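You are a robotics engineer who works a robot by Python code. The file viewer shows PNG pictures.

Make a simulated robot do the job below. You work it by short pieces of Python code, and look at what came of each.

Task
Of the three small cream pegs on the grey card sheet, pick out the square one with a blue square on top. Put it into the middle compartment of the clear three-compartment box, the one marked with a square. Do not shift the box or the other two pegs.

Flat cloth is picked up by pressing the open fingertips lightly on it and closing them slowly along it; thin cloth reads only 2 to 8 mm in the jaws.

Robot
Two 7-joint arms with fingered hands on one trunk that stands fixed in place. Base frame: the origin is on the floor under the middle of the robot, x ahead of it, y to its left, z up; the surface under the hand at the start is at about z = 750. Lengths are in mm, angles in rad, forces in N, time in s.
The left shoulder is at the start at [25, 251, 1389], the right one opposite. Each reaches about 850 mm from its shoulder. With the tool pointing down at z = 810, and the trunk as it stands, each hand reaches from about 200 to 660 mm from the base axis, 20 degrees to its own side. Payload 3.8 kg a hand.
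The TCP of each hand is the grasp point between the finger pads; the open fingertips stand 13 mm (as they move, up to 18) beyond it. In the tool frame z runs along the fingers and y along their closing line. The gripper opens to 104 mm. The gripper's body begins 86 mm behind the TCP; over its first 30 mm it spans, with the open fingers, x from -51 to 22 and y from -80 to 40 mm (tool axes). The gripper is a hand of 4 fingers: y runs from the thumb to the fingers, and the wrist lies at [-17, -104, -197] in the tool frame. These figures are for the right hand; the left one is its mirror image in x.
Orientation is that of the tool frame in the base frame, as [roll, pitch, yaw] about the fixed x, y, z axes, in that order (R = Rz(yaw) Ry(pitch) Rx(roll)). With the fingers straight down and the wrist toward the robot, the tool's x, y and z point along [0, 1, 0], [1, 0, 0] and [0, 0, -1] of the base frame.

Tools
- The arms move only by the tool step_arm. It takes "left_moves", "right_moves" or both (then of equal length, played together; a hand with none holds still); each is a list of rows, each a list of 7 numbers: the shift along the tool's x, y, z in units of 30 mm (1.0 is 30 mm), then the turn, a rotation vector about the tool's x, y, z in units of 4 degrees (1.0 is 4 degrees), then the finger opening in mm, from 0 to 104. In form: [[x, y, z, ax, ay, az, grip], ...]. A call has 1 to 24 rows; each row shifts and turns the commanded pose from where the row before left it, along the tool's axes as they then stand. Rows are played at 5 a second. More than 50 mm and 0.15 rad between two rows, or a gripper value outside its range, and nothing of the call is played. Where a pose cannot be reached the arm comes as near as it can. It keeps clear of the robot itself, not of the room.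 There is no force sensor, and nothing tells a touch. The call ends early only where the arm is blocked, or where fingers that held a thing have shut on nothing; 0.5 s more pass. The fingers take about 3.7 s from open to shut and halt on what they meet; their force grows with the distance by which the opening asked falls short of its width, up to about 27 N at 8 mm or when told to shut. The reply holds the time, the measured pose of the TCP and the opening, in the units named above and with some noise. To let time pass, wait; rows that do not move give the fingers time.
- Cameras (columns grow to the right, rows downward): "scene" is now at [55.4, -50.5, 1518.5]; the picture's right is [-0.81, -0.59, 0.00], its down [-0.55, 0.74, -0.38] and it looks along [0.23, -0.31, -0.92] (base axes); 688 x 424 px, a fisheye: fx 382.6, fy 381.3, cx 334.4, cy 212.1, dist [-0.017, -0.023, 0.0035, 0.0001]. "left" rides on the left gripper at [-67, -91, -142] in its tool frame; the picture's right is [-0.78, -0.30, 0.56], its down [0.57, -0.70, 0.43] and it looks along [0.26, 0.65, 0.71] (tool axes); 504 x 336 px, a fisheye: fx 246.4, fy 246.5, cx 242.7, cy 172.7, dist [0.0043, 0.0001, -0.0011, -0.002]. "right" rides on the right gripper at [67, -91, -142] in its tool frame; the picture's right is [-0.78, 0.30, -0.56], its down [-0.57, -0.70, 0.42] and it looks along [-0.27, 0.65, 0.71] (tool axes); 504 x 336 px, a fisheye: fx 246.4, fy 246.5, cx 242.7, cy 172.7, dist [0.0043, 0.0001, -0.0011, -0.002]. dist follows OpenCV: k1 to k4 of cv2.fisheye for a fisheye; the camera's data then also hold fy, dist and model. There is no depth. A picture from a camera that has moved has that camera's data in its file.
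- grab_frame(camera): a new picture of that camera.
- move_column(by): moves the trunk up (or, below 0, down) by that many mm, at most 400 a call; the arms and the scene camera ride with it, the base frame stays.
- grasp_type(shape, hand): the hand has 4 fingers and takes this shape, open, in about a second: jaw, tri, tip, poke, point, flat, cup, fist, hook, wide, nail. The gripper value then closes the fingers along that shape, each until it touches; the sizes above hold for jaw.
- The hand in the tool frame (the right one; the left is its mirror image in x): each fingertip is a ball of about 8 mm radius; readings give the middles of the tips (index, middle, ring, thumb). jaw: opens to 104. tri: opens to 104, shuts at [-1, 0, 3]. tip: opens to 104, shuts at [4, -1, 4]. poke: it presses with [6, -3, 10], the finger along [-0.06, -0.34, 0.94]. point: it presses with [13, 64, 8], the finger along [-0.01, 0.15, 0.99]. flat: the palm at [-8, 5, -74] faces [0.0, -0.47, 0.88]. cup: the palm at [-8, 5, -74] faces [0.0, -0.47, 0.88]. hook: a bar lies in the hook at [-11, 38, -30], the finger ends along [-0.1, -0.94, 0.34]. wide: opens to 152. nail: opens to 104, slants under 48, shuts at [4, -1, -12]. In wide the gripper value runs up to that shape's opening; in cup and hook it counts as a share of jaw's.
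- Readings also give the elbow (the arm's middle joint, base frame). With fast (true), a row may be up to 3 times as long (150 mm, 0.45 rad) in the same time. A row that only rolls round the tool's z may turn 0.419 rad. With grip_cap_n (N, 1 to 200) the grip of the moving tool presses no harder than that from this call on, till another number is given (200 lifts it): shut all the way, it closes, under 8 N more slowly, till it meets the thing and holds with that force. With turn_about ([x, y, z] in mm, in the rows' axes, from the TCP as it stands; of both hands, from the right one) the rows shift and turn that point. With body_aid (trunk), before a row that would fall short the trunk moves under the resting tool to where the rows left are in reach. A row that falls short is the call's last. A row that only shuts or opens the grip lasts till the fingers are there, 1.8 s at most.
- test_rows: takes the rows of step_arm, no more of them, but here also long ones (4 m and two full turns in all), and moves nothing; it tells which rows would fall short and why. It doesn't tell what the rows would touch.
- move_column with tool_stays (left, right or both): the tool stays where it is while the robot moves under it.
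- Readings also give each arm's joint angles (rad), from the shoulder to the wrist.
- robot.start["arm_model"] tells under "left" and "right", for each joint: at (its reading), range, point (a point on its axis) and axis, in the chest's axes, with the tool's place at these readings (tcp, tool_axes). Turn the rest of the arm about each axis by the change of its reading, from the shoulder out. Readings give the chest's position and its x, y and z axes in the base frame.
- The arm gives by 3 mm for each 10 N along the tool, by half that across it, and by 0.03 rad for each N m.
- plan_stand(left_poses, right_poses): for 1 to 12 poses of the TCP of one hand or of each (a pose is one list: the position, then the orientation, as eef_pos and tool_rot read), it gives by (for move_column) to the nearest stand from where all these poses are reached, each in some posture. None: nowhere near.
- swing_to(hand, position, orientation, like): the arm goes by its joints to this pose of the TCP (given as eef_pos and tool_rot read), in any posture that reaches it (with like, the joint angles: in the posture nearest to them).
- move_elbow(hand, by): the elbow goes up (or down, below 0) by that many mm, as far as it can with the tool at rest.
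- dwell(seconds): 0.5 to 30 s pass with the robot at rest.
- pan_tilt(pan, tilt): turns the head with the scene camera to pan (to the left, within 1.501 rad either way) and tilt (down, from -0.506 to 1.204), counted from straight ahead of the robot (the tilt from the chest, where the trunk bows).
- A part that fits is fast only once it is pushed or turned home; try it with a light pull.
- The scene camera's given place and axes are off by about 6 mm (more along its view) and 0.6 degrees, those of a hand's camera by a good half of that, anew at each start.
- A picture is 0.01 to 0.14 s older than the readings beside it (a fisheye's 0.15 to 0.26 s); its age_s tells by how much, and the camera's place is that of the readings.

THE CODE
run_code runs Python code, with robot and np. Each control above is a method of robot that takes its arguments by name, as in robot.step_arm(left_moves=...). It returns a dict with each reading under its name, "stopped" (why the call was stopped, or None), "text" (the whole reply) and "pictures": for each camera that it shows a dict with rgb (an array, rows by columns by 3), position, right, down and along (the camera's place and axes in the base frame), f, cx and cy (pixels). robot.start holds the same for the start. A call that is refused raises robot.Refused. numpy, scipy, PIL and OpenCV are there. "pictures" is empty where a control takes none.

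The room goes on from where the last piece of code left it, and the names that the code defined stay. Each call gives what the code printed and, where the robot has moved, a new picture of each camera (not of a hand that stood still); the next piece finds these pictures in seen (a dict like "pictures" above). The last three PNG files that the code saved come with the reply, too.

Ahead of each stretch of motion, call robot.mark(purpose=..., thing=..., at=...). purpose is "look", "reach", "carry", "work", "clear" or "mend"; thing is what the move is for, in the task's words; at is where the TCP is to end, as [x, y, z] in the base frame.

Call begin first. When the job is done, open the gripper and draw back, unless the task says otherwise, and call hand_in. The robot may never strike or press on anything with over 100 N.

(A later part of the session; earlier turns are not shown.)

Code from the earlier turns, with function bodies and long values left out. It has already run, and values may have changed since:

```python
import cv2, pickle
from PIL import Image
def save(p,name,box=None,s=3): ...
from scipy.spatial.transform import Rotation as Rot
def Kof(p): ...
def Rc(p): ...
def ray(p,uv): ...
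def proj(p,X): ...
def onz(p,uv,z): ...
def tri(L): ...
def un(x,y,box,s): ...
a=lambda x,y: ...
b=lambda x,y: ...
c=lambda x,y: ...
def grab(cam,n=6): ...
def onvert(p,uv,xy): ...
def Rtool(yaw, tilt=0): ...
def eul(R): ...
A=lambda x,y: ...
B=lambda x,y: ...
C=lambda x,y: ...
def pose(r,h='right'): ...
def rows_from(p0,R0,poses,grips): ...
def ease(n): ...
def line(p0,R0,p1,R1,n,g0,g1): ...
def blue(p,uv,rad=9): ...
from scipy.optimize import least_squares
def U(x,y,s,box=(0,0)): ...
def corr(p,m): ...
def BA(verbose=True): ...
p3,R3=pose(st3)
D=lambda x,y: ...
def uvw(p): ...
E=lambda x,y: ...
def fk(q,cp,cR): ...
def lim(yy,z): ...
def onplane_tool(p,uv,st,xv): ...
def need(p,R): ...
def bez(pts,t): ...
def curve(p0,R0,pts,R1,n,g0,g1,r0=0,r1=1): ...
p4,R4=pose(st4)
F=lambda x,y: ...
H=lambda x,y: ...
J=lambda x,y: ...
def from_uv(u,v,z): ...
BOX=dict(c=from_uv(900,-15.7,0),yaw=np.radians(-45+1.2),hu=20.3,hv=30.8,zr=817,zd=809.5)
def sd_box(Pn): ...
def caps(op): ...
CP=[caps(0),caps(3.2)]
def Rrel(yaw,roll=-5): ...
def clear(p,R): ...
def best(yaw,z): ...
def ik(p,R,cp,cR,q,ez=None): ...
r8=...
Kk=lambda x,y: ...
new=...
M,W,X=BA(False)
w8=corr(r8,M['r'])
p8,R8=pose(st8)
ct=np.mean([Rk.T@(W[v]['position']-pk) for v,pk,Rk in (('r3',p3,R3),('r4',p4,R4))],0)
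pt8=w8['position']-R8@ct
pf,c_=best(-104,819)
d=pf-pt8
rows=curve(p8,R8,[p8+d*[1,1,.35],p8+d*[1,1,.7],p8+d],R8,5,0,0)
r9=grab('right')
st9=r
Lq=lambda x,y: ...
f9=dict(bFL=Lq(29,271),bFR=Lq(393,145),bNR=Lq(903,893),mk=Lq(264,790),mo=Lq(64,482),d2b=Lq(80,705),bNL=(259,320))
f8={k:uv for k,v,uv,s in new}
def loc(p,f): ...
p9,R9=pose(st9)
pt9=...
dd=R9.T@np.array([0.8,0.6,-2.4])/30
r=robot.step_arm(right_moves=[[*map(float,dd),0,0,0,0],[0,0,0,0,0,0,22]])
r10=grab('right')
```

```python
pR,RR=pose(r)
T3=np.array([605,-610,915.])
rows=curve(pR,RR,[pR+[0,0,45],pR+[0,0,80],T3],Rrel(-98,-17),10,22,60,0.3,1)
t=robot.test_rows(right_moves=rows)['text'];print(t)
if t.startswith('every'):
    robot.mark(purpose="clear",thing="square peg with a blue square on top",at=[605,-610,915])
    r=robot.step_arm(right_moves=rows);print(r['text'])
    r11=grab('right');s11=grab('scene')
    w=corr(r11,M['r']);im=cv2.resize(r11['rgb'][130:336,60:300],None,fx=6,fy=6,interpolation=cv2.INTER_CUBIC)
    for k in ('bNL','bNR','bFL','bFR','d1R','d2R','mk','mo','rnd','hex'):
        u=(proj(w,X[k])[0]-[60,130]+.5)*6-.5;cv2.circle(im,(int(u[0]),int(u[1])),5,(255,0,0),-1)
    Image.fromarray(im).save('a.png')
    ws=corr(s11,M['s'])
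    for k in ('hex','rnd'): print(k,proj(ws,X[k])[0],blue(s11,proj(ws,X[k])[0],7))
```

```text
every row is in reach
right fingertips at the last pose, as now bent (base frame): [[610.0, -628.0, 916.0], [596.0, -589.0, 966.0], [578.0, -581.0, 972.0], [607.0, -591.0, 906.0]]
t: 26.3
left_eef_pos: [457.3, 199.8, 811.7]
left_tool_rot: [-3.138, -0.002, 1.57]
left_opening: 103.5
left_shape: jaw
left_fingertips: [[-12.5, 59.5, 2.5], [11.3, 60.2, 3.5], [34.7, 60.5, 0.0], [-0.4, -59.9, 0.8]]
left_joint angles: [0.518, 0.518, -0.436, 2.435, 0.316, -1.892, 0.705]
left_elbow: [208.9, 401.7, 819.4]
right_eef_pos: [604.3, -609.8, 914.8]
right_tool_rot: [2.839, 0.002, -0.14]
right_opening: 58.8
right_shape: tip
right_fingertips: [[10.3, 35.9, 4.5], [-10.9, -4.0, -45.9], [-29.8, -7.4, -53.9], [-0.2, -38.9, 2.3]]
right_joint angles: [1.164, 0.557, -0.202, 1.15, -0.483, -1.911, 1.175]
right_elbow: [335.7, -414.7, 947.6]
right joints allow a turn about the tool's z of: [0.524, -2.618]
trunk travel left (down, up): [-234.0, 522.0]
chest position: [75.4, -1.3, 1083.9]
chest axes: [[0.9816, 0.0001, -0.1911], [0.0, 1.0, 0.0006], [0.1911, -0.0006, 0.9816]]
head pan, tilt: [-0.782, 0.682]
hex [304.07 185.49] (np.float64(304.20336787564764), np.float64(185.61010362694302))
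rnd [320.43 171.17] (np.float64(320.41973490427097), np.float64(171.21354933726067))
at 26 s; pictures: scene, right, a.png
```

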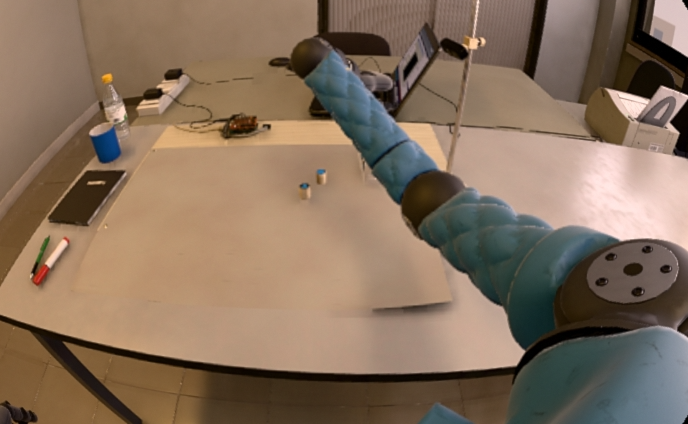

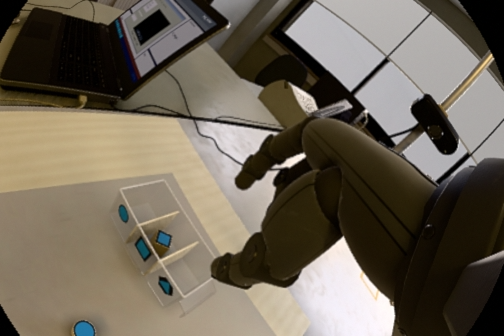

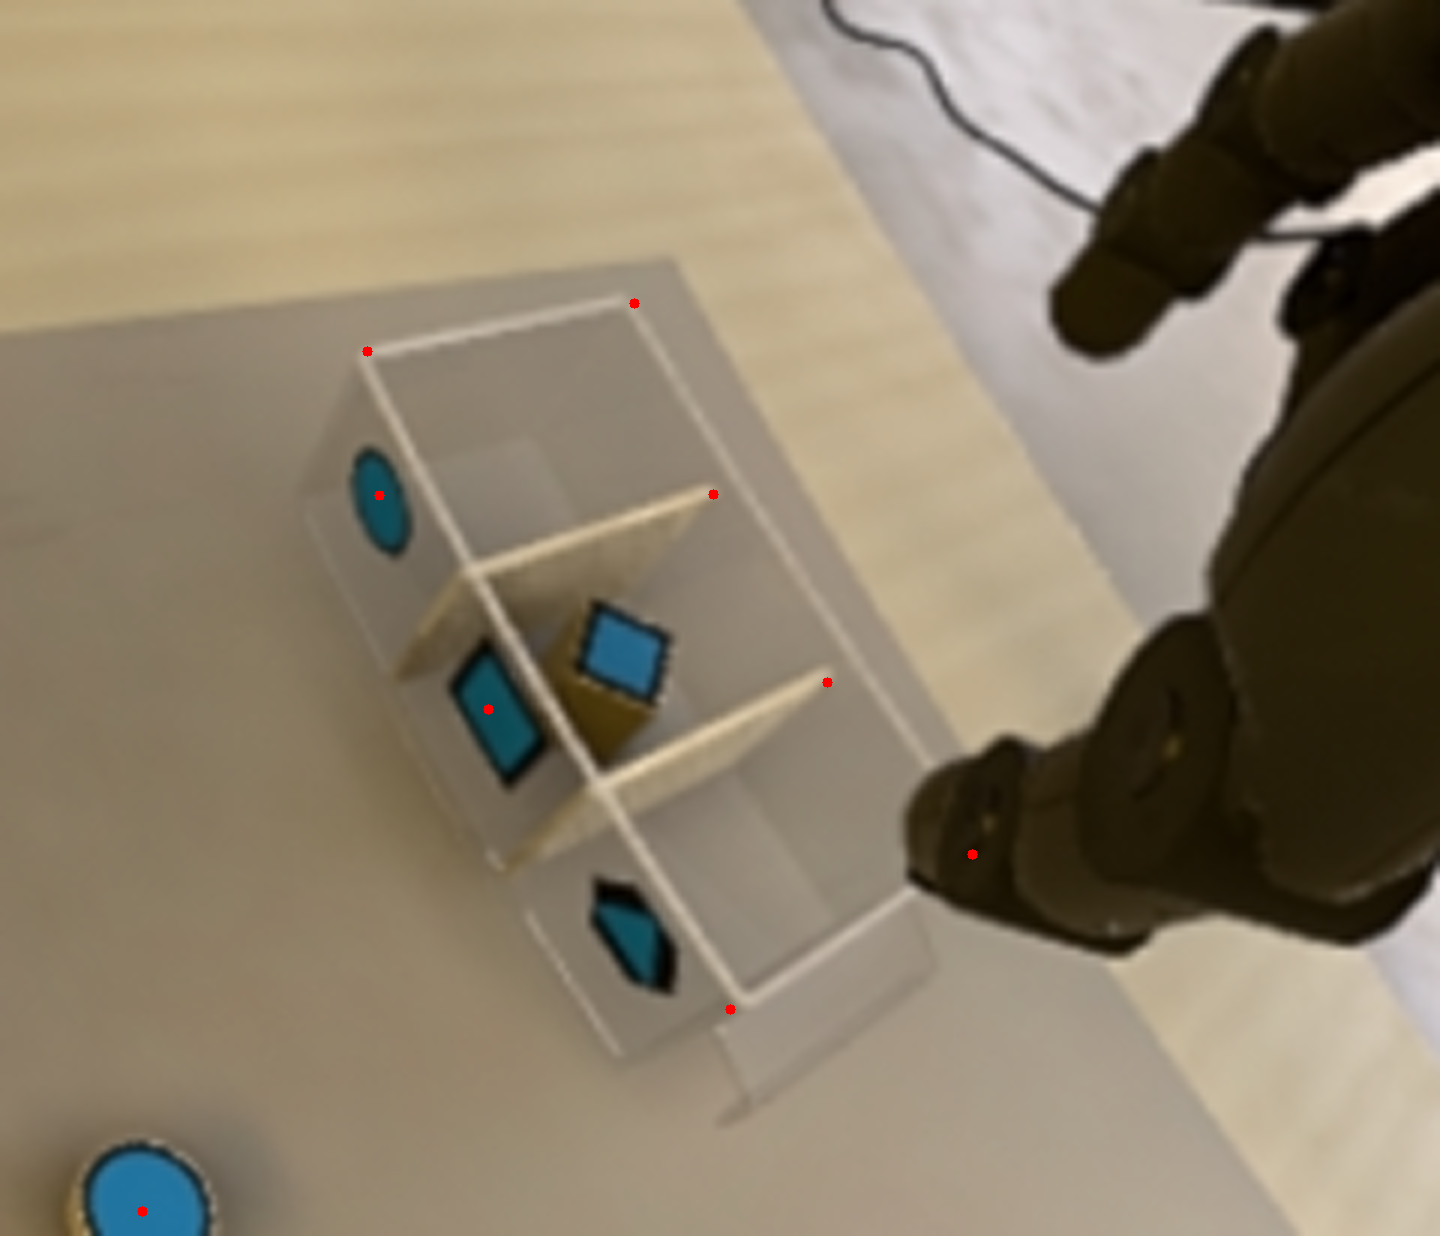

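```python
N=lambda x,y:un(x,y,(60,130),6)
f11=dict(bFL=N(367,358),bFR=N(626,300),bNL=N(748,1002),d2R=N(710,488),d1R=N(830,670),mk=N(497,713),mo=N(381,502))
cb=from_uv(900.5,-16.6,0)
def g(x):
    Rz=Rot.from_euler('z',x[2]).as_matrix()
    return np.concatenate([proj(w,cb+Rz@(X[k]-cb)+[x[0],x[1],0])[0]-uv for k,uv in f11.items()])
so=least_squares(g,[0,0,0]);print('box shift mm',so.x[:2],'turn deg',np.degrees(so.x[2]),so.fun)
print('round peg',onz(w,N(146,1207),X['rnd'][2])-X['rnd'])
print('square peg top (u,v)',uvw(onz(w,N(624,653),791)))
```

```text
box shift mm [-0.64 -1.13] turn deg 2.1417817292774655 [-0.44 -0.24  0.09 -0.21  0.33  0.32  0.19 -0.09  0.17  0.4   0.03 -0.19 -0.14 -0.28]
round peg [-0.26 -0.85  0.  ]
square peg top (u,v) [903.49 -22.28 791.  ]
at 26 s; pictures: none, as the robot has not moved
```

Request:
hand_in()

```text
Handed in.
```

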